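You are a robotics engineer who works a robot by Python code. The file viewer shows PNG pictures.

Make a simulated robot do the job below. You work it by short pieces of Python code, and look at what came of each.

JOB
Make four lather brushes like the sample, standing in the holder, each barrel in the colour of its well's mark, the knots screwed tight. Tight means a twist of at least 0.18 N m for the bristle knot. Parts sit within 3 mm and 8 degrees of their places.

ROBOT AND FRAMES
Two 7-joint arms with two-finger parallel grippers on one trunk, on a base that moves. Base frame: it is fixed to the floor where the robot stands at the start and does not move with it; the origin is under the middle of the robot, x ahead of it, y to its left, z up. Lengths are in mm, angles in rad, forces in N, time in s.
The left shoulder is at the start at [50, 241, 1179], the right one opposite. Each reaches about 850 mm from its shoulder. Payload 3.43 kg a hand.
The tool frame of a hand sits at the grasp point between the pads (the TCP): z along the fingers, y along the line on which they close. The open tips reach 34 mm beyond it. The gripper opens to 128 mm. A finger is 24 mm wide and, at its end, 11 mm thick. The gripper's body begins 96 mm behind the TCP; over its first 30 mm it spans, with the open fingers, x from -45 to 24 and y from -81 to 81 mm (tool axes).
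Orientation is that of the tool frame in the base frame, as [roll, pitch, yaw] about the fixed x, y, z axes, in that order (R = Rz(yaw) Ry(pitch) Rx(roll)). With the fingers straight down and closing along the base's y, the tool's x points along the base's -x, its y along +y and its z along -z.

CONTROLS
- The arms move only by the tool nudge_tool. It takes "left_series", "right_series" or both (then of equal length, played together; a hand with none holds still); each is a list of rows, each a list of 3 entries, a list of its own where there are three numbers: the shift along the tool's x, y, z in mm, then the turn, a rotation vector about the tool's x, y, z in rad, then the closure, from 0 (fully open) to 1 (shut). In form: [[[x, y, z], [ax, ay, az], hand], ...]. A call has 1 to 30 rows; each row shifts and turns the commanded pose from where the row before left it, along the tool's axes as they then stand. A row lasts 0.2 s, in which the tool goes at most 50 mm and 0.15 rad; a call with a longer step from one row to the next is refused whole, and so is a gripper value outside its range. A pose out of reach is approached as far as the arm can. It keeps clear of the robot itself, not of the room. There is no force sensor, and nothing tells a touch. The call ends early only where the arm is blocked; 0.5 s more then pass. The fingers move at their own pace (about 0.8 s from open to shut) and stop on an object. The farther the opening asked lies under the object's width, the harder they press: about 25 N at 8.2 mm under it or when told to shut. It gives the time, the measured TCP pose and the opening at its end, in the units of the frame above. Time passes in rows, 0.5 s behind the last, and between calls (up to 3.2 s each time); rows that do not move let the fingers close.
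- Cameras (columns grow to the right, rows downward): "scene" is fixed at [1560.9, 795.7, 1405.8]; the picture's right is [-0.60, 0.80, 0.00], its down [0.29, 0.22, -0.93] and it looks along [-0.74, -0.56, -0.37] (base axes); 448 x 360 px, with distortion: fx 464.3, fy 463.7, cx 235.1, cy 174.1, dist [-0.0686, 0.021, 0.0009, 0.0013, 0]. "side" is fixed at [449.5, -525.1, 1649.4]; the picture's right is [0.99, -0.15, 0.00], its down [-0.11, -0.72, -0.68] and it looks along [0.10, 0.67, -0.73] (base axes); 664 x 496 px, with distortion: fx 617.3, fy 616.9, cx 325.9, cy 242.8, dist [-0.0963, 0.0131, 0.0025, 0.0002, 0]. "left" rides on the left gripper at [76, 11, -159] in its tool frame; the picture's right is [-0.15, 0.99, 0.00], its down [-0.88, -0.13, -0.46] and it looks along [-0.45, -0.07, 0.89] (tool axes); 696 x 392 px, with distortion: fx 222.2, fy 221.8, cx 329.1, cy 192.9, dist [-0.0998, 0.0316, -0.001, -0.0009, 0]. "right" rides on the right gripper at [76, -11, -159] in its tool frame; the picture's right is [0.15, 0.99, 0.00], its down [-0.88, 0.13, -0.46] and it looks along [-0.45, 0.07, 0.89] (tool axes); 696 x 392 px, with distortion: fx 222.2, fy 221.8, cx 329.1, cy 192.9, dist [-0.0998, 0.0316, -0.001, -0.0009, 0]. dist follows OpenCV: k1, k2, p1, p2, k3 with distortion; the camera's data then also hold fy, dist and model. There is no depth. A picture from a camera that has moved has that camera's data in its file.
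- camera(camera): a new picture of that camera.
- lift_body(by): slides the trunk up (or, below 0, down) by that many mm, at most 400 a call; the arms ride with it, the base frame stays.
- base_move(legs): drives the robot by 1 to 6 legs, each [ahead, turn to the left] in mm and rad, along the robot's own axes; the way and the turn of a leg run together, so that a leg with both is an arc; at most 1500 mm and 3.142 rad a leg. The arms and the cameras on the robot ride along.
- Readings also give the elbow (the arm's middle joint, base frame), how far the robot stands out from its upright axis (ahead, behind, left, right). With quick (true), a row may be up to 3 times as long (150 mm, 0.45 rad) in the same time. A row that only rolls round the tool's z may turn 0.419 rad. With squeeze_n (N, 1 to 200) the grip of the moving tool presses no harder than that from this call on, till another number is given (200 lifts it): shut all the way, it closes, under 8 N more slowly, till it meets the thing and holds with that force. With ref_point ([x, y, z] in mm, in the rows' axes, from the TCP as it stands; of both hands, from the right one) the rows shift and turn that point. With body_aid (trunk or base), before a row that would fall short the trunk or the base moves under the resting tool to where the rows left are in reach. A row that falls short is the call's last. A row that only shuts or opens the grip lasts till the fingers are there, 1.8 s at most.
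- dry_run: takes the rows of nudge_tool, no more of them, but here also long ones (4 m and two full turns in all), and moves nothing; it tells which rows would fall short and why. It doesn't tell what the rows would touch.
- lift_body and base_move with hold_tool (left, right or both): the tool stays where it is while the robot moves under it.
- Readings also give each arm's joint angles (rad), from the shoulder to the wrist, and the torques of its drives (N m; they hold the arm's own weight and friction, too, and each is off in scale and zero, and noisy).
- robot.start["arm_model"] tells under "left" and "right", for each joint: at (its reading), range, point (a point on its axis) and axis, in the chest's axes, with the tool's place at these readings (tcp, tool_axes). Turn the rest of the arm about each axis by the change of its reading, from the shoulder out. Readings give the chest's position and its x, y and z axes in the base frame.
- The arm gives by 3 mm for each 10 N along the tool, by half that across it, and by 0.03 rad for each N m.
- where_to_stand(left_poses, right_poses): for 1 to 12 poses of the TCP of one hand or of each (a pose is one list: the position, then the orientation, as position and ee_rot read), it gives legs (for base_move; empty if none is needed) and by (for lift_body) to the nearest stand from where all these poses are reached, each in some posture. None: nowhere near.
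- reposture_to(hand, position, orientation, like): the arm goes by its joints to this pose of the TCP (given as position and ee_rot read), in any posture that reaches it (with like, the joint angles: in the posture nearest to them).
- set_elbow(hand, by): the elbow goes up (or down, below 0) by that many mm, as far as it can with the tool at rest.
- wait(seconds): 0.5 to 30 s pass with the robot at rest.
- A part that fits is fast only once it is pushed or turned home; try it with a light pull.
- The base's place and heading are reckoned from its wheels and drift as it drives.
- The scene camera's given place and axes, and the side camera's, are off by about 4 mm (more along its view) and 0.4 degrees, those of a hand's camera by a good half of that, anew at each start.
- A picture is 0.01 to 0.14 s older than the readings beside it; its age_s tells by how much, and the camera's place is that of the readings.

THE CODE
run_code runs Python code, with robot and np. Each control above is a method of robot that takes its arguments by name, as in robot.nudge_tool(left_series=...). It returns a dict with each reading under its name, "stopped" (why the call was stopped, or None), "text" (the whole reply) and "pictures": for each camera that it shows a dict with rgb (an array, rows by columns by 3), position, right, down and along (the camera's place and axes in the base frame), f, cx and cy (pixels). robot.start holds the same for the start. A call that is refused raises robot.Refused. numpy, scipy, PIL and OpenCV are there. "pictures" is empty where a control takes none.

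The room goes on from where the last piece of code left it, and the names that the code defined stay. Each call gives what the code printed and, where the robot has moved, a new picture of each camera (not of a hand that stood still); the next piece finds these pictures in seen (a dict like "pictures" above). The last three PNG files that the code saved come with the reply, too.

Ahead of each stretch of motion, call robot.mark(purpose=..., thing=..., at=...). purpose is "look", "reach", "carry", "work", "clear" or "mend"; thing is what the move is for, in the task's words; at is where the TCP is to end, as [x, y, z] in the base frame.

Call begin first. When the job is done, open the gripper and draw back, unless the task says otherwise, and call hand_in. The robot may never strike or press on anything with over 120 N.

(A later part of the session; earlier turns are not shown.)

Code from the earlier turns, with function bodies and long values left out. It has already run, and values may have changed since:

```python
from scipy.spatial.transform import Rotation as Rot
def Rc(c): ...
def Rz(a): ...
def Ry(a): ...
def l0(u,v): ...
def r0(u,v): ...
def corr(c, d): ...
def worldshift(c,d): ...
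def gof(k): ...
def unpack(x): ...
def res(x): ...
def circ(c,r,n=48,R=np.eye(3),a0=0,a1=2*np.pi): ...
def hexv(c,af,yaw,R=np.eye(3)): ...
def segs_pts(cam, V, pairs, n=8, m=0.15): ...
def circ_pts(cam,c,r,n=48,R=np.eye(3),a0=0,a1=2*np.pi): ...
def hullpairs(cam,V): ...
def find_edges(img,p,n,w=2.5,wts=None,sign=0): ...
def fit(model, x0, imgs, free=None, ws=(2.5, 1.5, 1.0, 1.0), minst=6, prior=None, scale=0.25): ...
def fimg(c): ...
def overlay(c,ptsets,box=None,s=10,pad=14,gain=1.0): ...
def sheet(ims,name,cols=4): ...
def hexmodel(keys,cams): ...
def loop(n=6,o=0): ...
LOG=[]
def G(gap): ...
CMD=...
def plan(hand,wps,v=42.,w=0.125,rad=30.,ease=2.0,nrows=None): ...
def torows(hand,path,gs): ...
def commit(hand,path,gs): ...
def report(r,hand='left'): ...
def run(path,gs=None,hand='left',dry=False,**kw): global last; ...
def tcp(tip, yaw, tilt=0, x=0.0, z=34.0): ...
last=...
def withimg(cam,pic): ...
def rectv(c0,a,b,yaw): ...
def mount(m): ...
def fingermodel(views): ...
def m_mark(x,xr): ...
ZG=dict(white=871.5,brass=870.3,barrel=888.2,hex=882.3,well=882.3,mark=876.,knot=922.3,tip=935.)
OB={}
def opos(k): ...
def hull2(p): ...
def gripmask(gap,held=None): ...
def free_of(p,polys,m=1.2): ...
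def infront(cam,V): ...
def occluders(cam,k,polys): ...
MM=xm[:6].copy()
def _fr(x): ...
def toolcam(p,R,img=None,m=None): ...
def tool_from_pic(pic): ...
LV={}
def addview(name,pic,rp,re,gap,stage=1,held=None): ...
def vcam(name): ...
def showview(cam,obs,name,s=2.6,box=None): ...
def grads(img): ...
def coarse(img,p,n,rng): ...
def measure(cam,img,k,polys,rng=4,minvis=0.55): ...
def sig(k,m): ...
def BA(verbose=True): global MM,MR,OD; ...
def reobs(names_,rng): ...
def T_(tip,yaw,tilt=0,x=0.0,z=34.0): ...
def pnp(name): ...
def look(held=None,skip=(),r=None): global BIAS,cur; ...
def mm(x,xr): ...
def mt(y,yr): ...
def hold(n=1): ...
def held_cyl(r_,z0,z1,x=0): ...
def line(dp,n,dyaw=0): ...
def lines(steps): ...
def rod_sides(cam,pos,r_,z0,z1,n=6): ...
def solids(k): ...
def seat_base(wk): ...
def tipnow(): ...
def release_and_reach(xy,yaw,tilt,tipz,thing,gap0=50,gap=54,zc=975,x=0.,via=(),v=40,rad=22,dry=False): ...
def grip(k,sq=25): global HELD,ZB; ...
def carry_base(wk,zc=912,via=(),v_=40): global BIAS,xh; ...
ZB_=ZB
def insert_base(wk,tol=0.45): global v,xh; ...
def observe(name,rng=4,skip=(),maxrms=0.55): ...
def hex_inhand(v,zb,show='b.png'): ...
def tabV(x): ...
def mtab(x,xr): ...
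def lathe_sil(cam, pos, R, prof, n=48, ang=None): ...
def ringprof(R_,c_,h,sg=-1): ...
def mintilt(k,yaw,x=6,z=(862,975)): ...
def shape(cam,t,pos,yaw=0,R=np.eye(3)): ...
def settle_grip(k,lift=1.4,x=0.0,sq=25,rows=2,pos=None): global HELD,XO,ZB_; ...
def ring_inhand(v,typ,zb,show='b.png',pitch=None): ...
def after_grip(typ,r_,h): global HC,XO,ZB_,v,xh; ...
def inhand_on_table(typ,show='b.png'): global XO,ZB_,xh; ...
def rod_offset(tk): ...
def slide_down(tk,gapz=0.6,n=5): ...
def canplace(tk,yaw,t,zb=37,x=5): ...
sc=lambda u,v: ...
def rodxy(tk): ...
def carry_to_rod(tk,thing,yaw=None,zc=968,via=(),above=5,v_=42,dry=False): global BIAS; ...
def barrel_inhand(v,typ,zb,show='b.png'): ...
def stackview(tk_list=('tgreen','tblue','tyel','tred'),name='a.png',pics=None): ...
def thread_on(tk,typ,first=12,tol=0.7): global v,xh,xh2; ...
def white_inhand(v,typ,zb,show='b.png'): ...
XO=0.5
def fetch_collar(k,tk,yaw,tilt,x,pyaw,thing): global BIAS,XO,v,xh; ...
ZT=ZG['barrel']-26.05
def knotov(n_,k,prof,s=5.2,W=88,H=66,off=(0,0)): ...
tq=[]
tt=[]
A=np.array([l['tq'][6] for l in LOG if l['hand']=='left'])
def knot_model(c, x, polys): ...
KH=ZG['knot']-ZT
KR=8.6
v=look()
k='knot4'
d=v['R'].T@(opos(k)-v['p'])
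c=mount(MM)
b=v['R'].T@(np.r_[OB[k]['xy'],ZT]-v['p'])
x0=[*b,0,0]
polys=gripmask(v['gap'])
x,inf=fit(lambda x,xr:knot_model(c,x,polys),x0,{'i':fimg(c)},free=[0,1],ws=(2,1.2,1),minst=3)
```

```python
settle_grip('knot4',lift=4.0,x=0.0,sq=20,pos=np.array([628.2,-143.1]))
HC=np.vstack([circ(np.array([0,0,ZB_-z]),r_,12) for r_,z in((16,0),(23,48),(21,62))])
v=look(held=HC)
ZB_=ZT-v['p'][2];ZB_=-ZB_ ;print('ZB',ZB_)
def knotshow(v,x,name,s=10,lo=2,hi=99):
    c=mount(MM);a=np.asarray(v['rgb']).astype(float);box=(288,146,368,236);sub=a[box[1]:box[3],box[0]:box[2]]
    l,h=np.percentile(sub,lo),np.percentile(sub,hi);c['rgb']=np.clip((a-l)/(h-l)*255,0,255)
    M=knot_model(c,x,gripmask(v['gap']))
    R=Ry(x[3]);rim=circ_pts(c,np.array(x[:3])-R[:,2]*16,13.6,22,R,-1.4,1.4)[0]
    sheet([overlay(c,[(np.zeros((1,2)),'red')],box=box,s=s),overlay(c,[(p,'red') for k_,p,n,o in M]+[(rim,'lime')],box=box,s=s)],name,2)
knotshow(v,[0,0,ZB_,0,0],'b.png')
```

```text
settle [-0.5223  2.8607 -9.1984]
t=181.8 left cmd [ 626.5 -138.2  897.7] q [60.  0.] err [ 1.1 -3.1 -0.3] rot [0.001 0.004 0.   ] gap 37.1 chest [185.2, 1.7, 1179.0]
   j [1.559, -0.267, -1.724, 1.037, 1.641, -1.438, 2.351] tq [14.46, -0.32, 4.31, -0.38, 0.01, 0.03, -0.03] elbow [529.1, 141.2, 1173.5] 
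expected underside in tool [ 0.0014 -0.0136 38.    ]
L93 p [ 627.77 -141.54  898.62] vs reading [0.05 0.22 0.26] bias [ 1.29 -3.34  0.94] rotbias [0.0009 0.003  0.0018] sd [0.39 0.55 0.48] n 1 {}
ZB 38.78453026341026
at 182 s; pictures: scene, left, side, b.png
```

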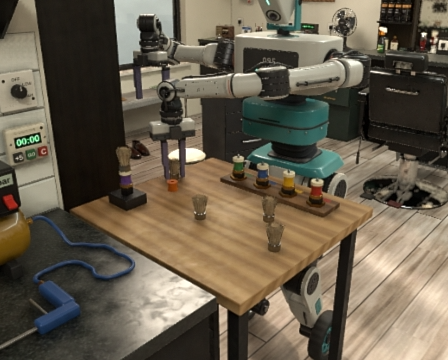

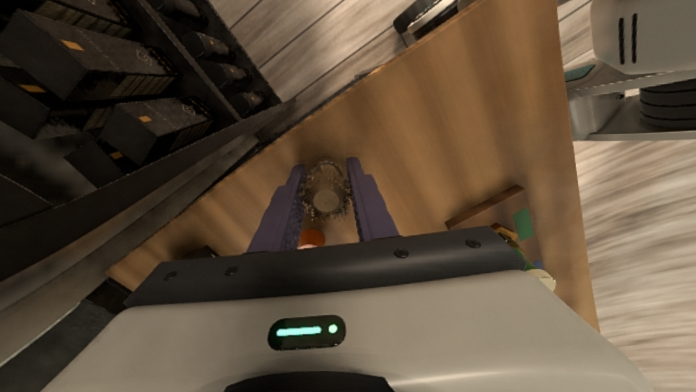

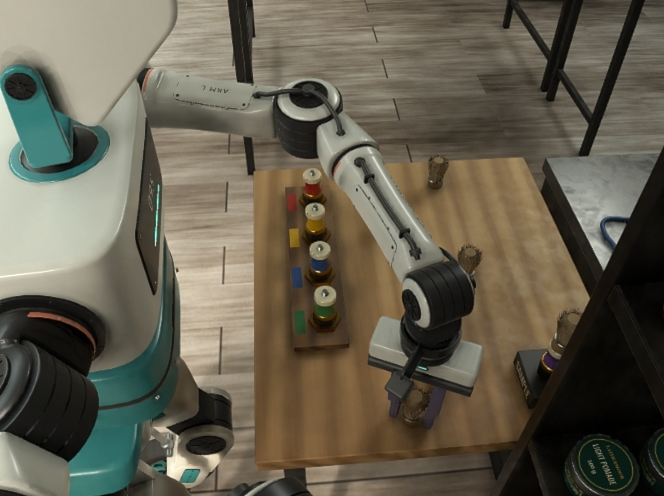

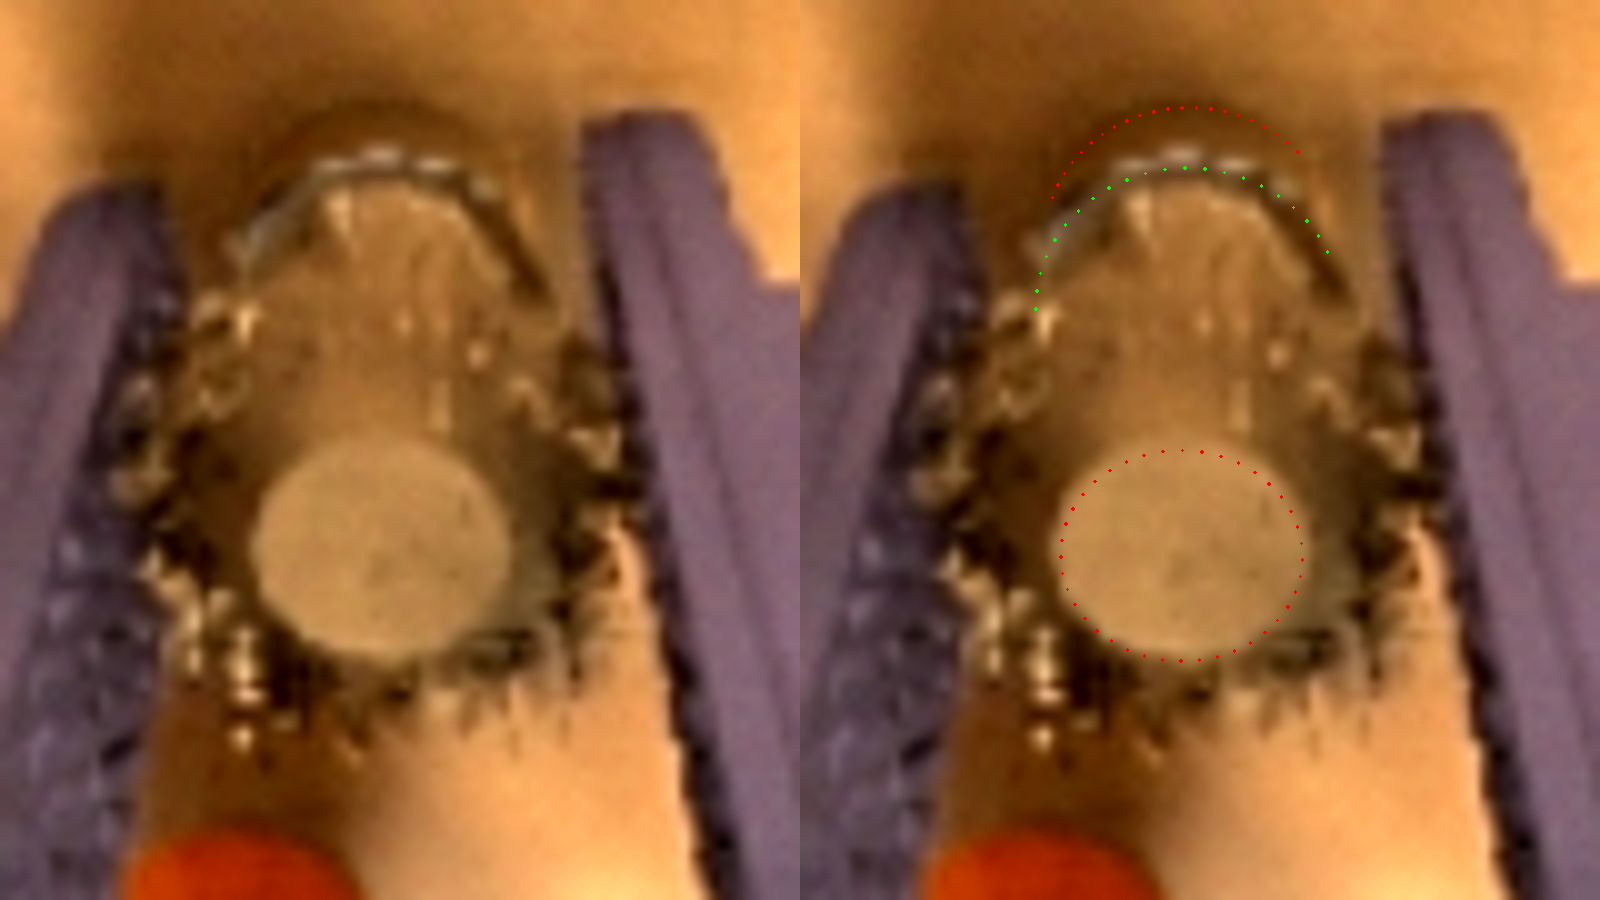

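```python
def knot_model(c,x,polys):
    R=Ry(x[3])@Rot.from_rotvec([x[4],0,0]).as_matrix();b=np.array(x[:3]);up=-R[:,2];out=[]
    kr=x[5] if len(x)>5 else 9.0
    p,n=circ_pts(c,b+up*KH,kr,40,R);out.append(('i',p,n,dict(mask=free_of(p,polys,1.0),w=1.0,sign=0)))
    return out
def gainimg(v,c):
    a=np.asarray(v['rgb']).astype(float);sub=a[146:236,288:368];l,h=np.percentile(sub,2),np.percentile(sub,99)
    c=dict(c);c['rgb']=np.clip((a-l)/(h-l)*200+20,0,255).astype(np.uint8);return c
def knot_inhand(v,typ,zb,show='b.png',x0=None):
    c=gainimg(v,mount(MM));polys=gripmask(v['gap'])
    x0=[XO,0,zb,0,0,9.0] if x0 is None else x0
    x,inf=fit(lambda x,xr:knot_model(c,x,polys),x0,{'i':fimg(c)},free=[0,1,5],ws=(2.5,1.5,1),minst=3)
    print('knot top in hand',x[[0,1,2,5]],inf['rms'],inf['n'])
    if show: knotshow(v,x,show)
    return x
xh=knot_inhand(v,'knot',ZB_,'c.png');XO=xh[0]
print('in world',v['p']+v['R']@xh[:3])
carry_to_rod('tgreen','bristle knot onto the green brush',yaw=60,zc=966,above=4)
v=look(held=HC,skip=('tgreen',));print(list(v['obs']))
xh=knot_inhand(v,'knot',ZB_,'b.png');e=rod_offset('tgreen')
showview(vcam(cur),v['obs'],'a.png')
```

```text
knot top in hand [ 0.5209  0.0422 38.7845  9.1025] 0.1437202905316671 40
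in world [ 627.3607 -141.9382  859.839 ]
10 every row is in reach
t=184.3 left cmd [532.2  32.7 990.3] q [60.  0.] err [ 0.8 -0.5  2.3] rot [0.001 0.004 0.   ] gap 36.9 chest [185.4, 0.9, 1177.2]
   j [1.782, 0.363, -1.613, 1.983, 1.768, -1.524, 2.662] tq [12.99, 0.24, 4.75, -0.94, -0.08, 0.09, 0.02] elbow [526.7, 333.3, 1238.7] 
L94 p [533.19  32.19 991.93] vs reading [ 0.03 -0.22 -0.7 ] bias [ 0.96 -0.56  1.59] rotbias [0.0009 0.0038 0.0009] sd [0.25 0.23 0.39] n 3 {}
['mblue', 'mgreen', 'orange']
knot top in hand [ 0.5669  0.0359 38.7845  9.0875] 0.14516248853992822 39
hole - rod tip [ 0.8579 -0.0432  5.2931]
at 184 s; pictures: scene, left, side, c.png, b.png, a.png
```

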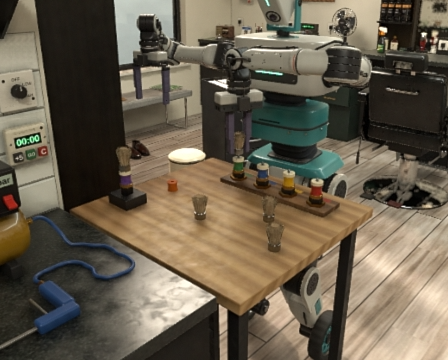

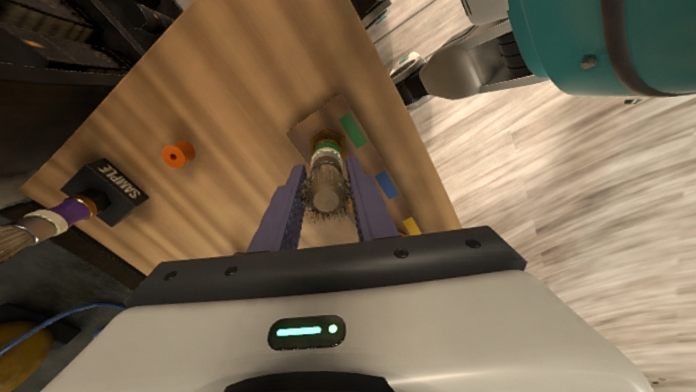

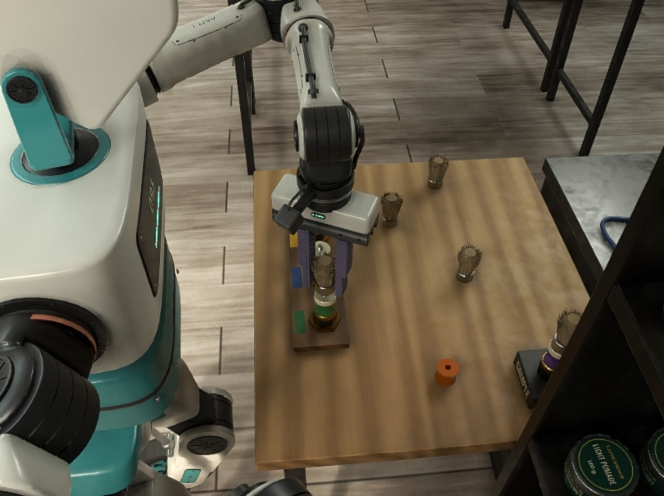

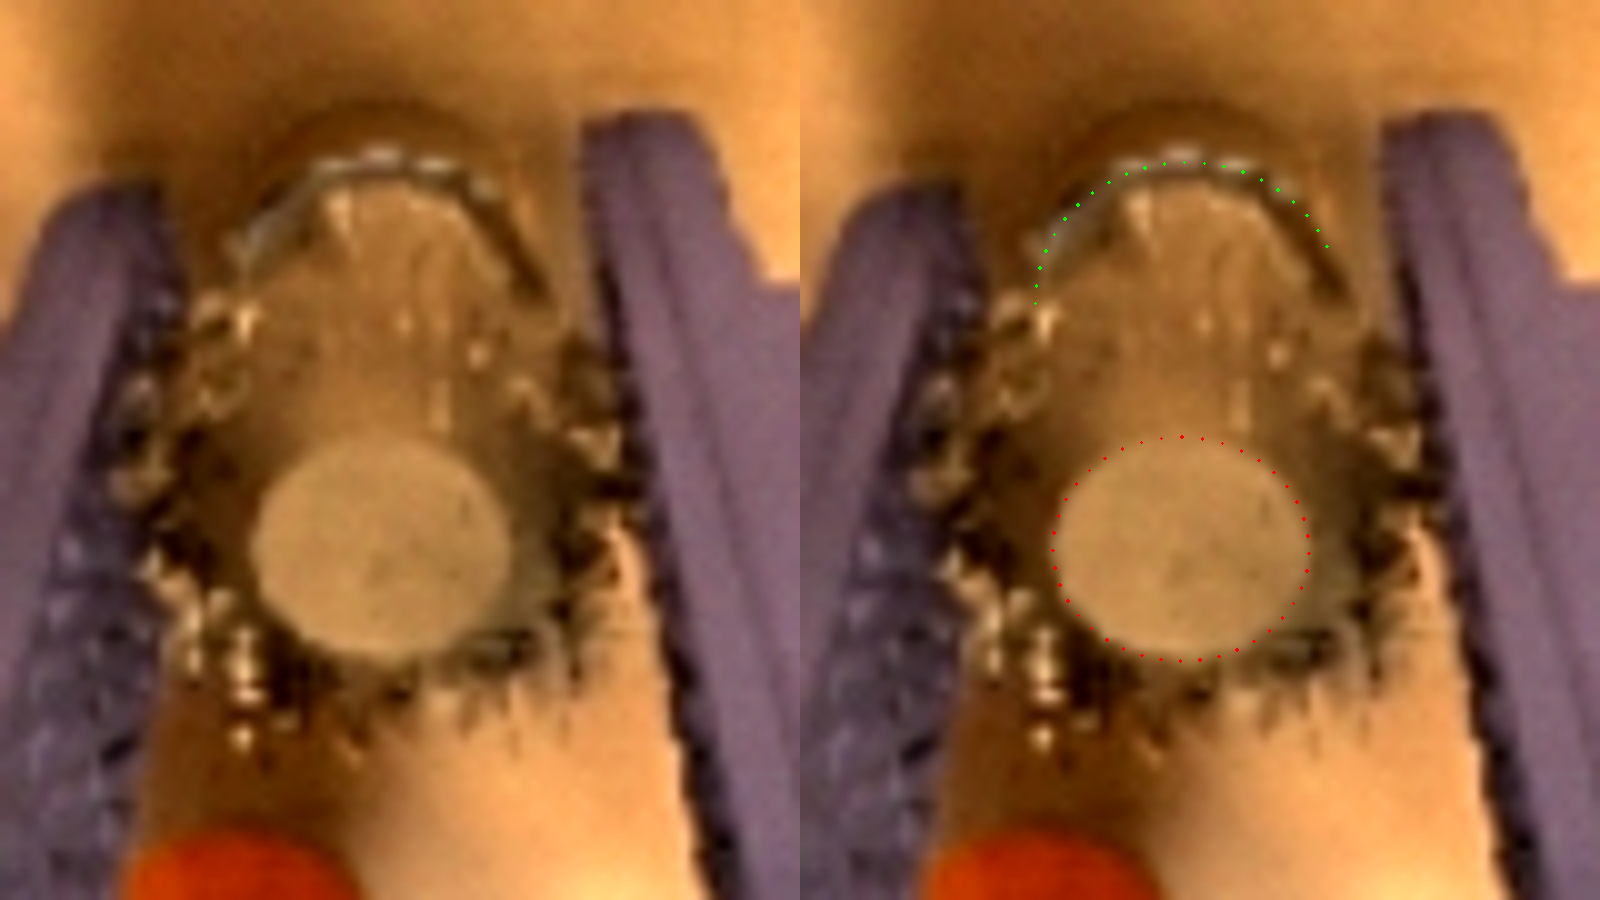

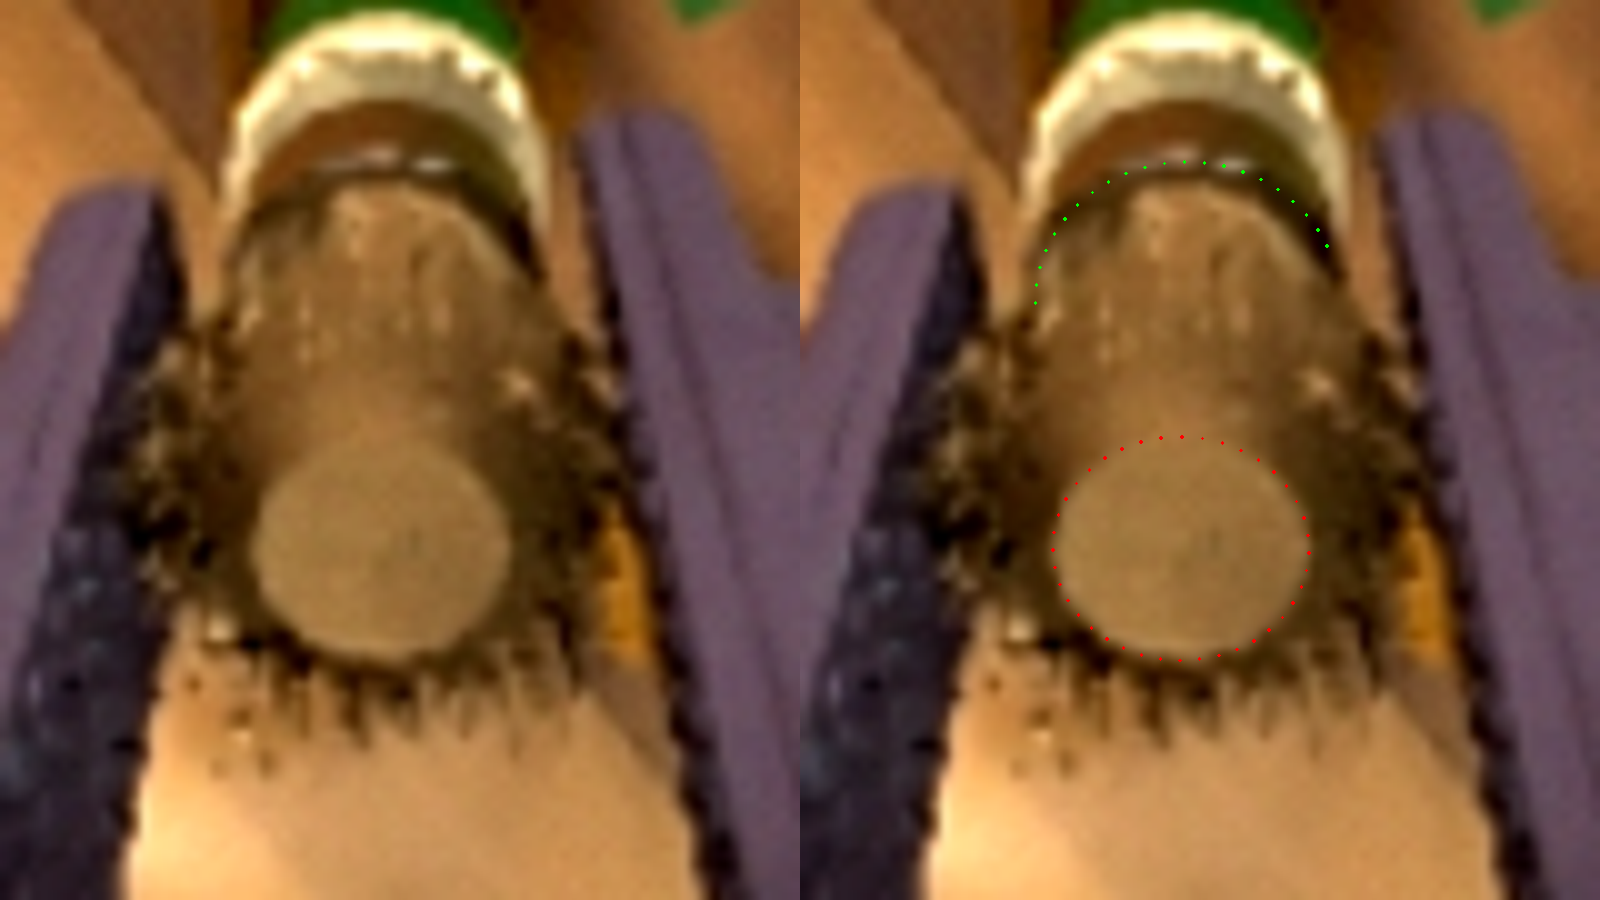

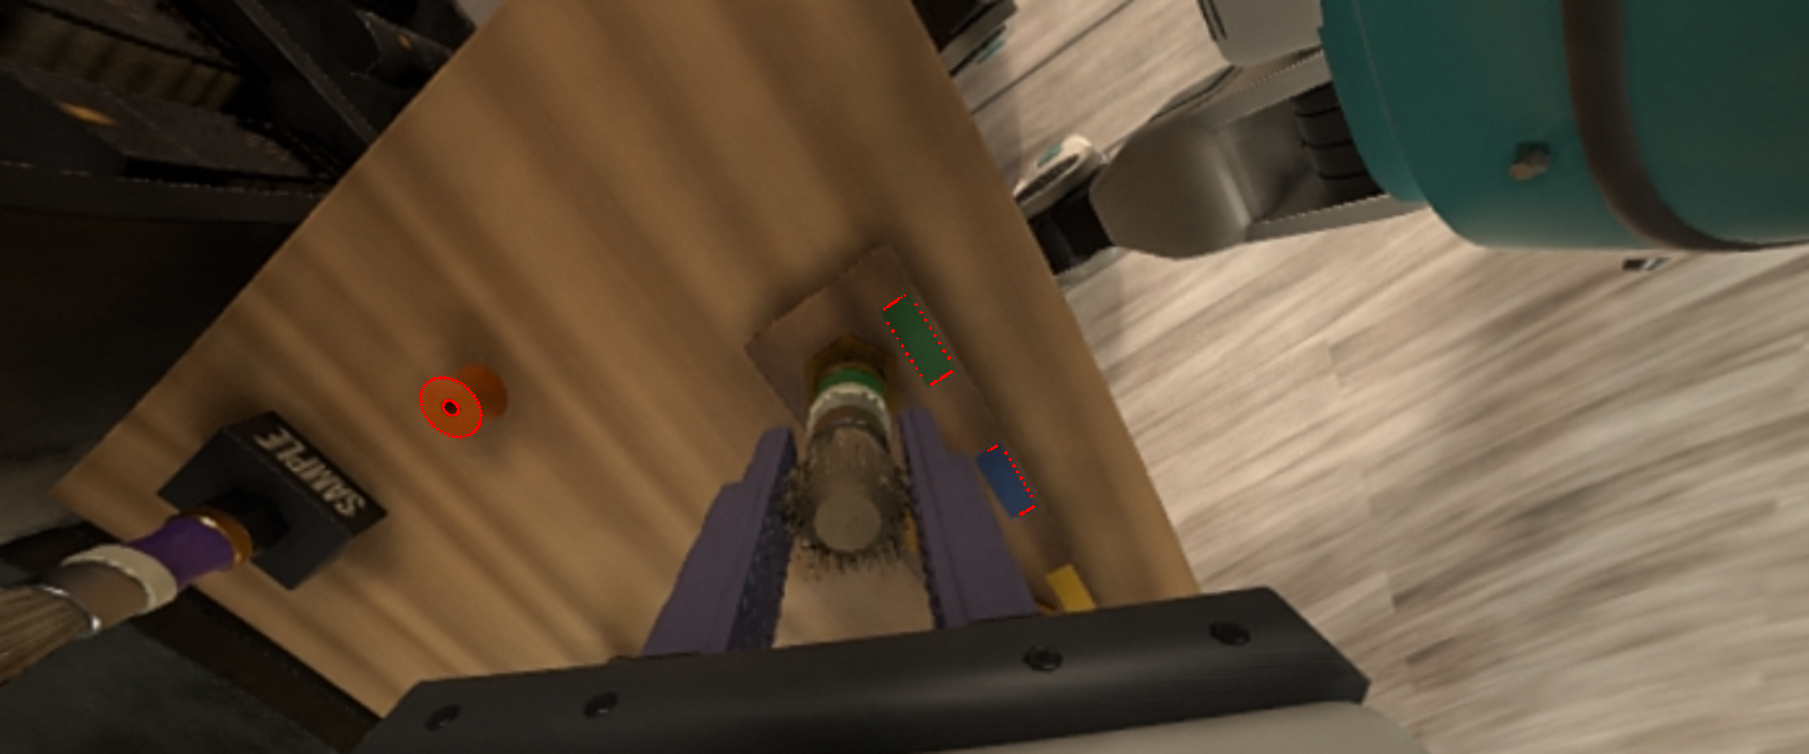

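```python
def ferrule_fit(v,zb,x0,show=None):
    c=mount(MM);c['rgb']=v['rgb']
    def m(x,xr):
        p,n=circ_pts(c,np.array([x[0],x[1],zb]),13.9,26,np.eye(3),-1.15,1.15);return [('i',p,n,{})]
    x,inf=fit(m,list(x0[:2]),{'i':fimg(c)},ws=(1.5,1,1),minst=4);print('ferrule foot in hand',x,inf['rms'],inf['n'])
    if show: overlay(c,[(inf['M'][0][1],'red')],s=12,pad=18,gain=1.3).save(show)
    return x
xf=ferrule_fit(v,ZB_,xh,'c.png')
xh[:2]=0.5*(xh[:2]+xf);e=rod_offset('tgreen')
robot.mark(purpose='carry',thing='bristle knot onto the green brush',at=[531.8,31.8,float(ZG['tip']-3+ZB_)])
pa=lines([((0,0,-(e[2]+3.0)),3)]);pa=[(p+np.array([-e[0],-e[1],0])*0.7,R,q) for p,R,q in pa]
run(pa)
v=look(held=HC,skip=('tgreen',))
xh2=knot_inhand(v,'knot',ZB_,'b.png');xf2=ferrule_fit(v,ZB_,xh);e=rod_offset('tgreen')
```

```text
ferrule foot in hand [ 1.0952 -0.2695] 0.15855844338494057 26
hole - rod tip [ 0.8584 -0.3483  5.2928]
t=185.2 left cmd [531.6  33.  982. ] q [60.  0.] err [ 2.4 -0.1  2.6] rot [0.004 0.004 0.   ] gap 36.9 chest [185.3, 1.0, 1177.3]
   j [1.766, 0.361, -1.625, 1.983, 1.751, -1.513, 2.663] tq [12.46, 0.11, 4.81, -1.61, -0.21, 0.11, -0.07] elbow [529.1, 333.8, 1235.0] 
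L95 p [533.23  31.91 983.55] vs reading [-0.21  0.25 -0.65] bias [ 1.6  -1.08  1.5 ] rotbias [0.0034 0.0054 0.0009] sd [0.24 0.22 0.37] n 3 {}
knot top in hand [ 0.5668  0.0438 38.7845  9.1033] 0.14547642393041485 37
ferrule foot in hand [3.1843 0.0508] 0.2964657709547104 26
hole - rod tip [ 0.8421 -0.5277 -3.0928]
at 185 s; pictures: scene, left, side, c.png, b.png
```

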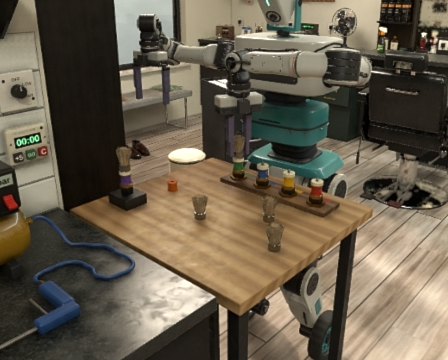

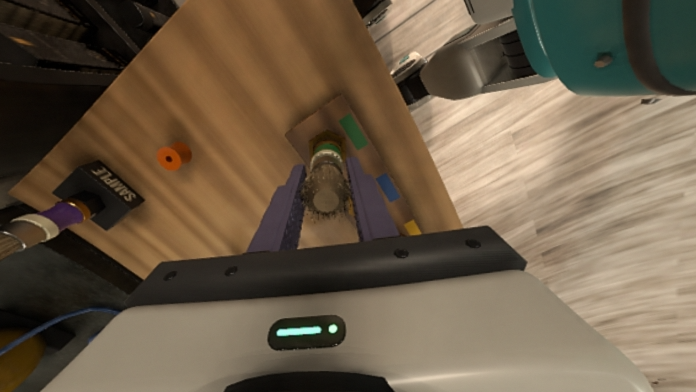

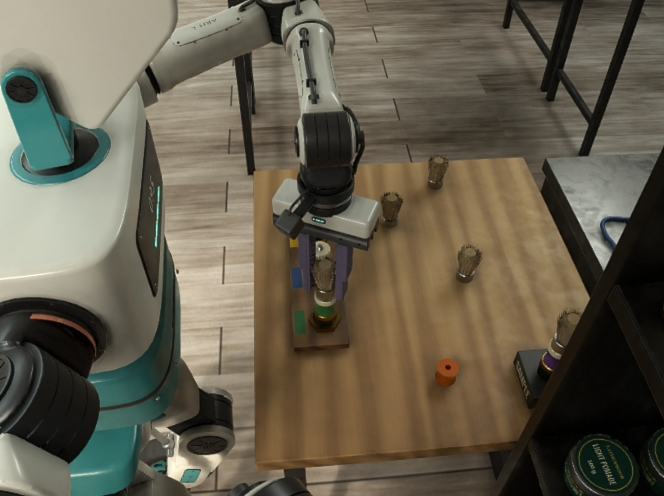

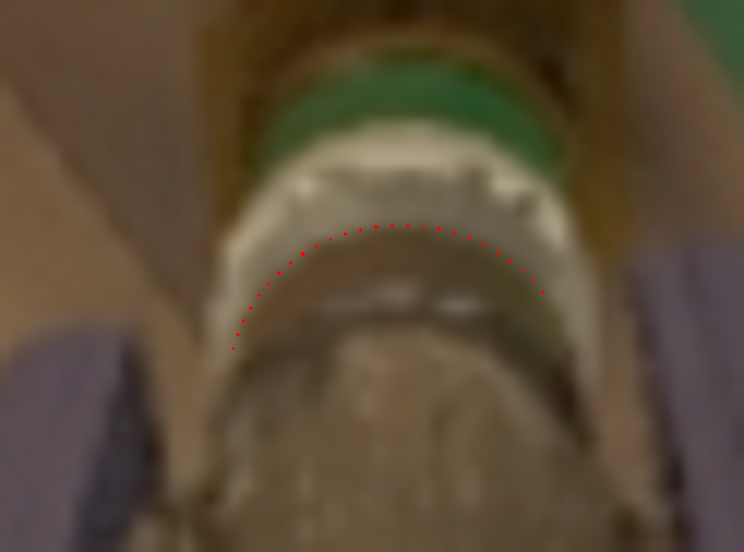

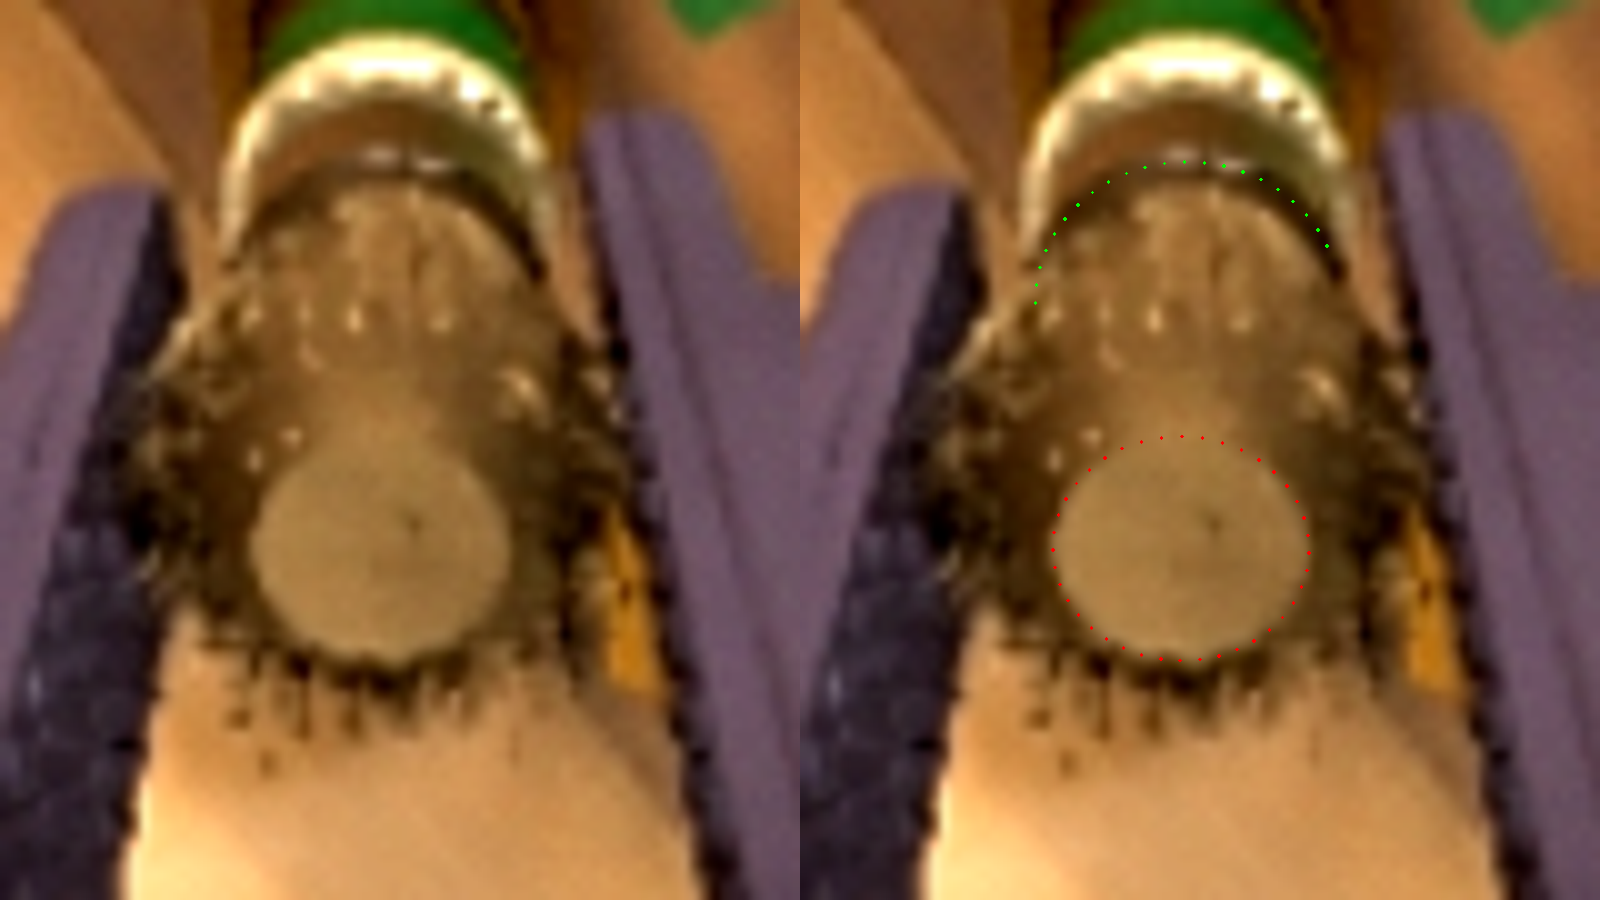

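```python
xh[:2]=xh2[:2]
robot.mark(purpose='work',thing='screw the bristle knot onto the green brush',at=[531.8,31.8,float(939.7+ZB_)])
run(lines([((-0.8,0.2,-3.2),2)]))
v=look(held=HC,skip=('tgreen',))
xh2=knot_inhand(v,'knot',ZB_,'b.png');e=rod_offset('tgreen');print('underside',ZG['tip']+e[2])
```

```text
t=185.6 left cmd [530.8  33.2 978.8] q [60.  0.] err [ 2.2 -0.9  4.8] rot [0.002 0.001 0.003] gap 36.9 chest [185.1, 1.1, 1177.4]
   j [1.766, 0.361, -1.625, 1.988, 1.747, -1.511, 2.669] tq [10.08, -0.81, 2.96, -0.45, -0.17, 0.5, 0.03] elbow [529.1, 333.8, 1235.0] 
L96 p [532.67  31.62 983.51] vs reading [-0.81 -0.11 -0.49] bias [ 1.84 -1.57  4.66] rotbias [0.0022 0.0013 0.003 ] sd [0.27 0.23 0.41] n 2 {}
knot top in hand [ 0.5644  0.0233 38.7845  9.1098] 0.14539495827477428 39
hole - rod tip [ 0.4278 -0.5557 -3.1286]
underside 944.7295924938963
at 186 s; pictures: scene, side, b.png
```

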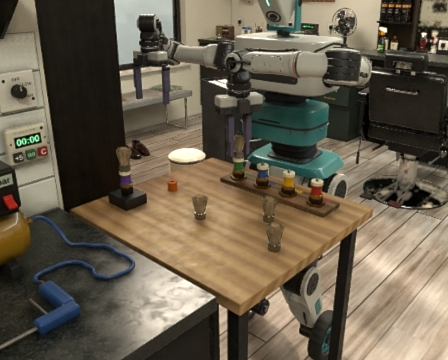

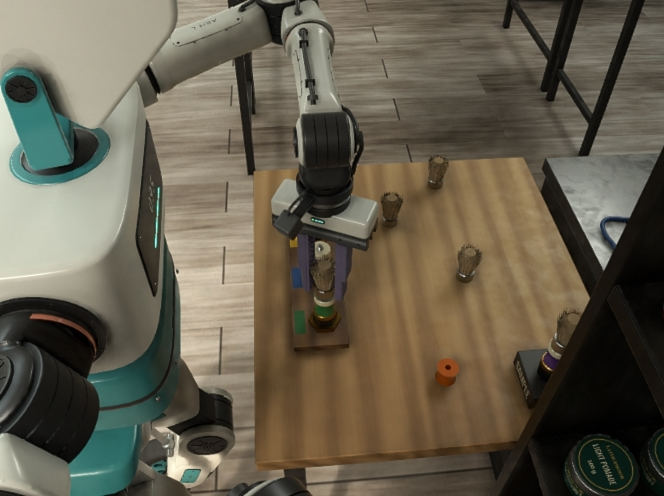

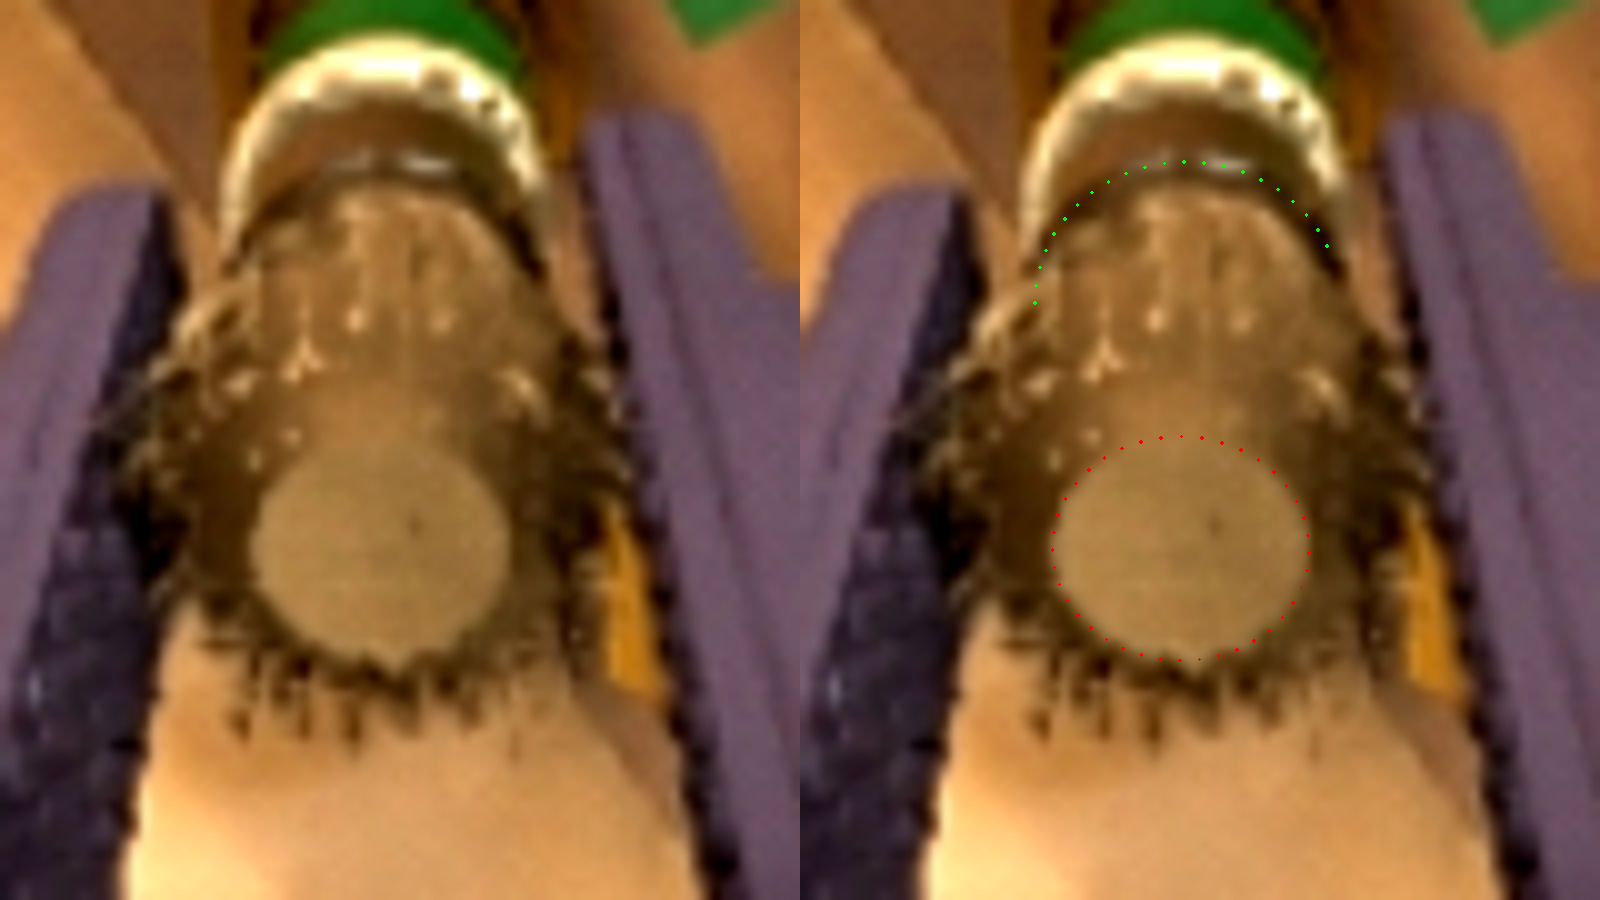

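```python
def rollpath(deg,step=0.40,dp=(0,0,0)):
    a=np.radians(abs(deg));n=1
    while True:
        w=np.ones(n)
        if n>=3: w[0]=w[-1]=0.55
        if a/w.sum()<=step: break
        n+=1
    s=np.cumsum(w)/w.sum();c=CMD['left']
    return [(c['p']+np.array(dp,float)*t,Rz(np.radians(deg*t))@c['R'],c['q']+[deg*t,0]) for t in s]
SL=[]
def kstate(tk,show='b.png'):
    global v,xh
    v=look(held=HC,skip=(tk,));xh=knot_inhand(v,'knot',ZB_,show,x0=None)
    e=rod_offset(tk);SL.append((tk,CMD['left']['q'][0],ZG['tip']+e[2],last['left_position'][2],last['left_joint torques'][6]))
    print('yaw',CMD['left']['q'][0],'underside',round(ZG['tip']+e[2],2),'by reading',round(v['p0'][2]-ZB_,2),'j7',last['left_joint angles'][6],'tq7',last['left_joint torques'][6])
    return e
pa=rollpath(-180);print(len(pa),run(pa,dry=True))
run(pa);e=kstate('tgreen')
```

```text
9 every row is in reach
t=187.8 left cmd [530.8  33.2 978.8] q [-120.    0.] err [ 1.5 -2.1  3.5] rot [-0.003  0.006  0.002] gap 36.9 chest [184.1, 1.1, 1177.1]
   j [1.646, 0.36, -1.508, 1.984, 1.679, -1.62, -0.461] tq [10.42, 0.43, 2.71, -0.71, -0.62, 0.13, -0.06] elbow [532.8, 330.9, 1202.3] 
L97 p [532.32  30.09 982.68] vs reading [-0.87 -0.74 -0.35] bias [ 1.5  -3.1   3.83] rotbias [-0.0034  0.0065  0.001 ] sd [0.23 0.23 0.3 ] n 4 {}
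knot top in hand [ 0.4631  0.0075 38.7845  9.0835] 0.228429966986559 40
hole - rod tip [ 0.4424 -1.438  -3.9668]
yaw -120.0 underside 943.89 by reading 944.24 j7 -0.461 tq7 -0.06
at 188 s; pictures: scene, left, side, b.png
```

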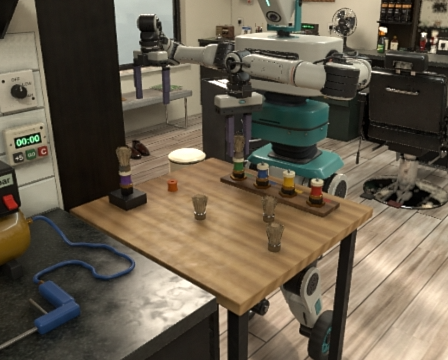

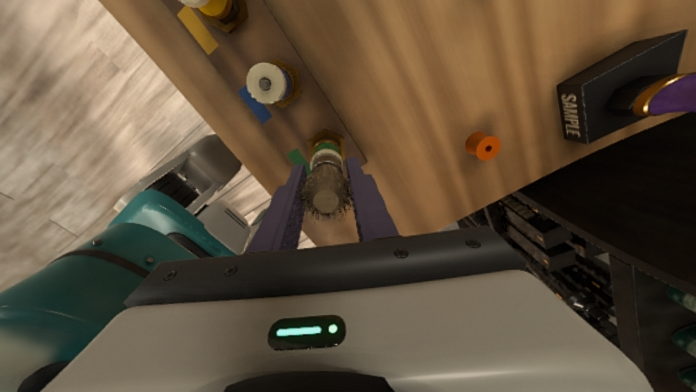

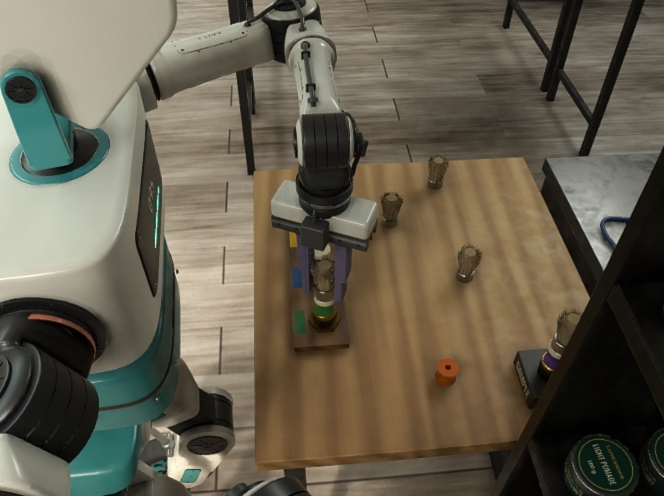

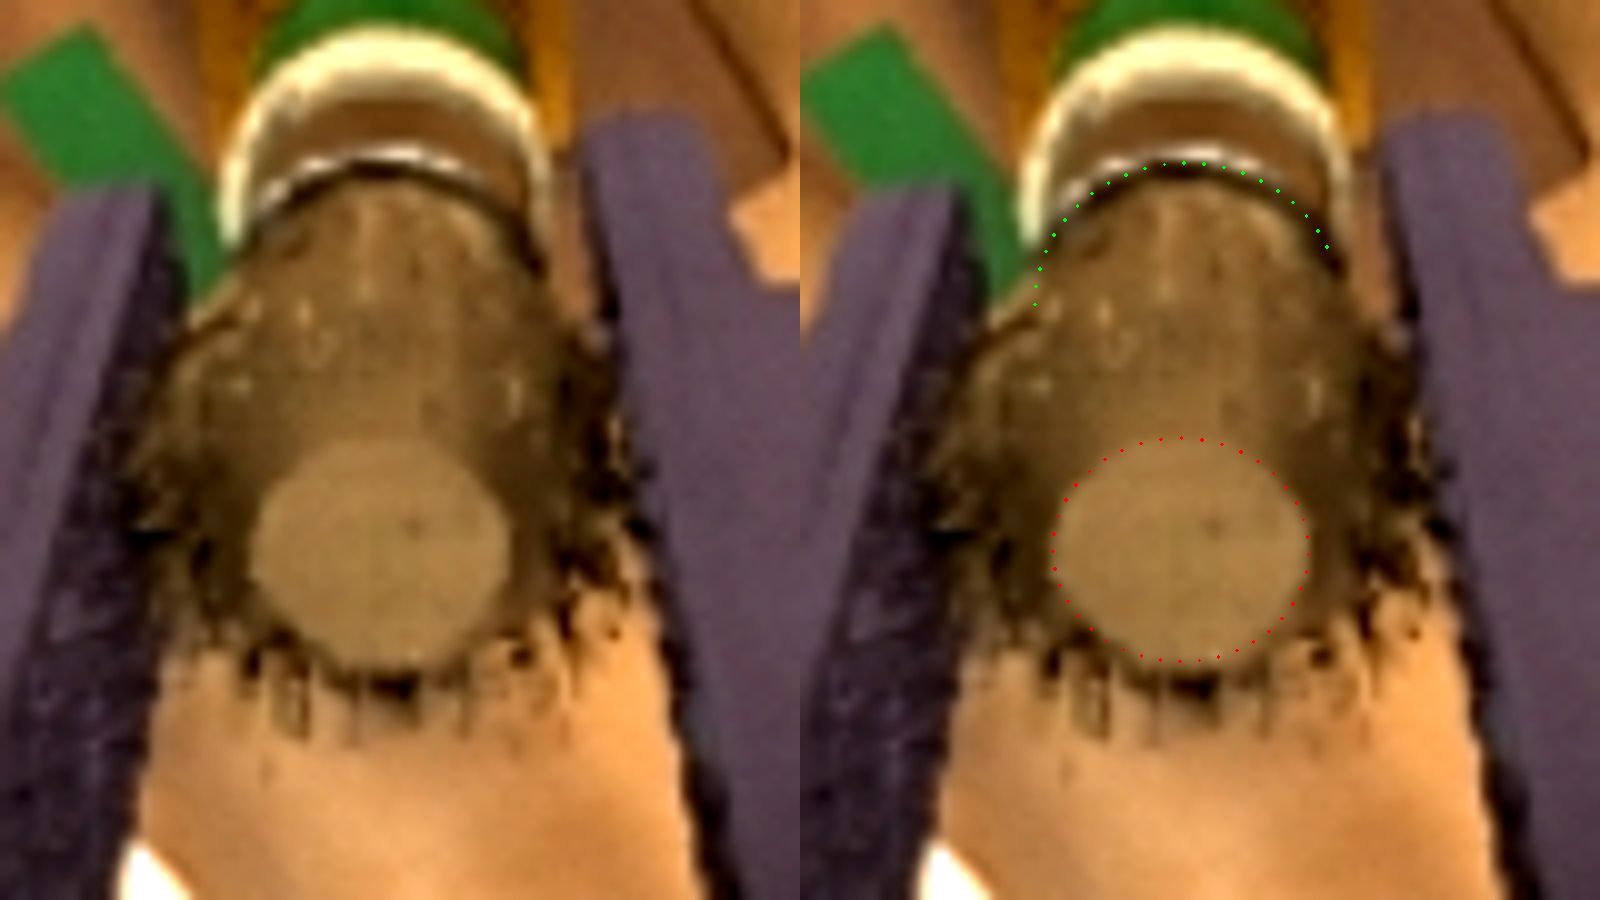

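```python
print([l for l in last['text'].split('\n') if 'allow' in l])
pa=rollpath(-134);print(len(pa),run(pa,dry=True))
run(pa);e=kstate('tgreen');print([l for l in last['text'].split('\n') if 'allow' in l])
```

```text
["left joints allow a turn about the tool's z of: [2.443, -3.491]"]
7 every row is in reach
t=189.7 left cmd [530.8  33.2 978.8] q [-254.    0.] err [ 2.1 -2.5  2.5] rot [-0.004 -0.002  0.007] gap 36.9 chest [185.9, 1.0, 1177.3]
   j [1.593, 0.36, -1.461, 1.993, 1.637, -1.665, -2.786] tq [11.08, -0.81, 2.59, -0.09, -0.24, 0.25, -0.09] elbow [534.0, 329.7, 1189.2] 
L98 p [532.46  30.38 981.73] vs reading [-0.47 -0.09 -0.16] bias [ 1.64 -2.81  2.88] rotbias [-0.0044 -0.0018  0.0064] sd [0.43 0.33 0.56] n 2 {'knot3': [-0.1, 0.63]}
knot top in hand [ 0.5856 -0.035  38.7845  9.1218] 0.2175023470425147 38
hole - rod tip [ 0.8649 -2.1333 -4.9073]
yaw -254.0 underside 942.95 by reading 943.11 j7 -2.786 tq7 -0.09
["left joints allow a turn about the tool's z of: [0.175, -5.76]"]
at 190 s; pictures: scene, left, side, b.png
```

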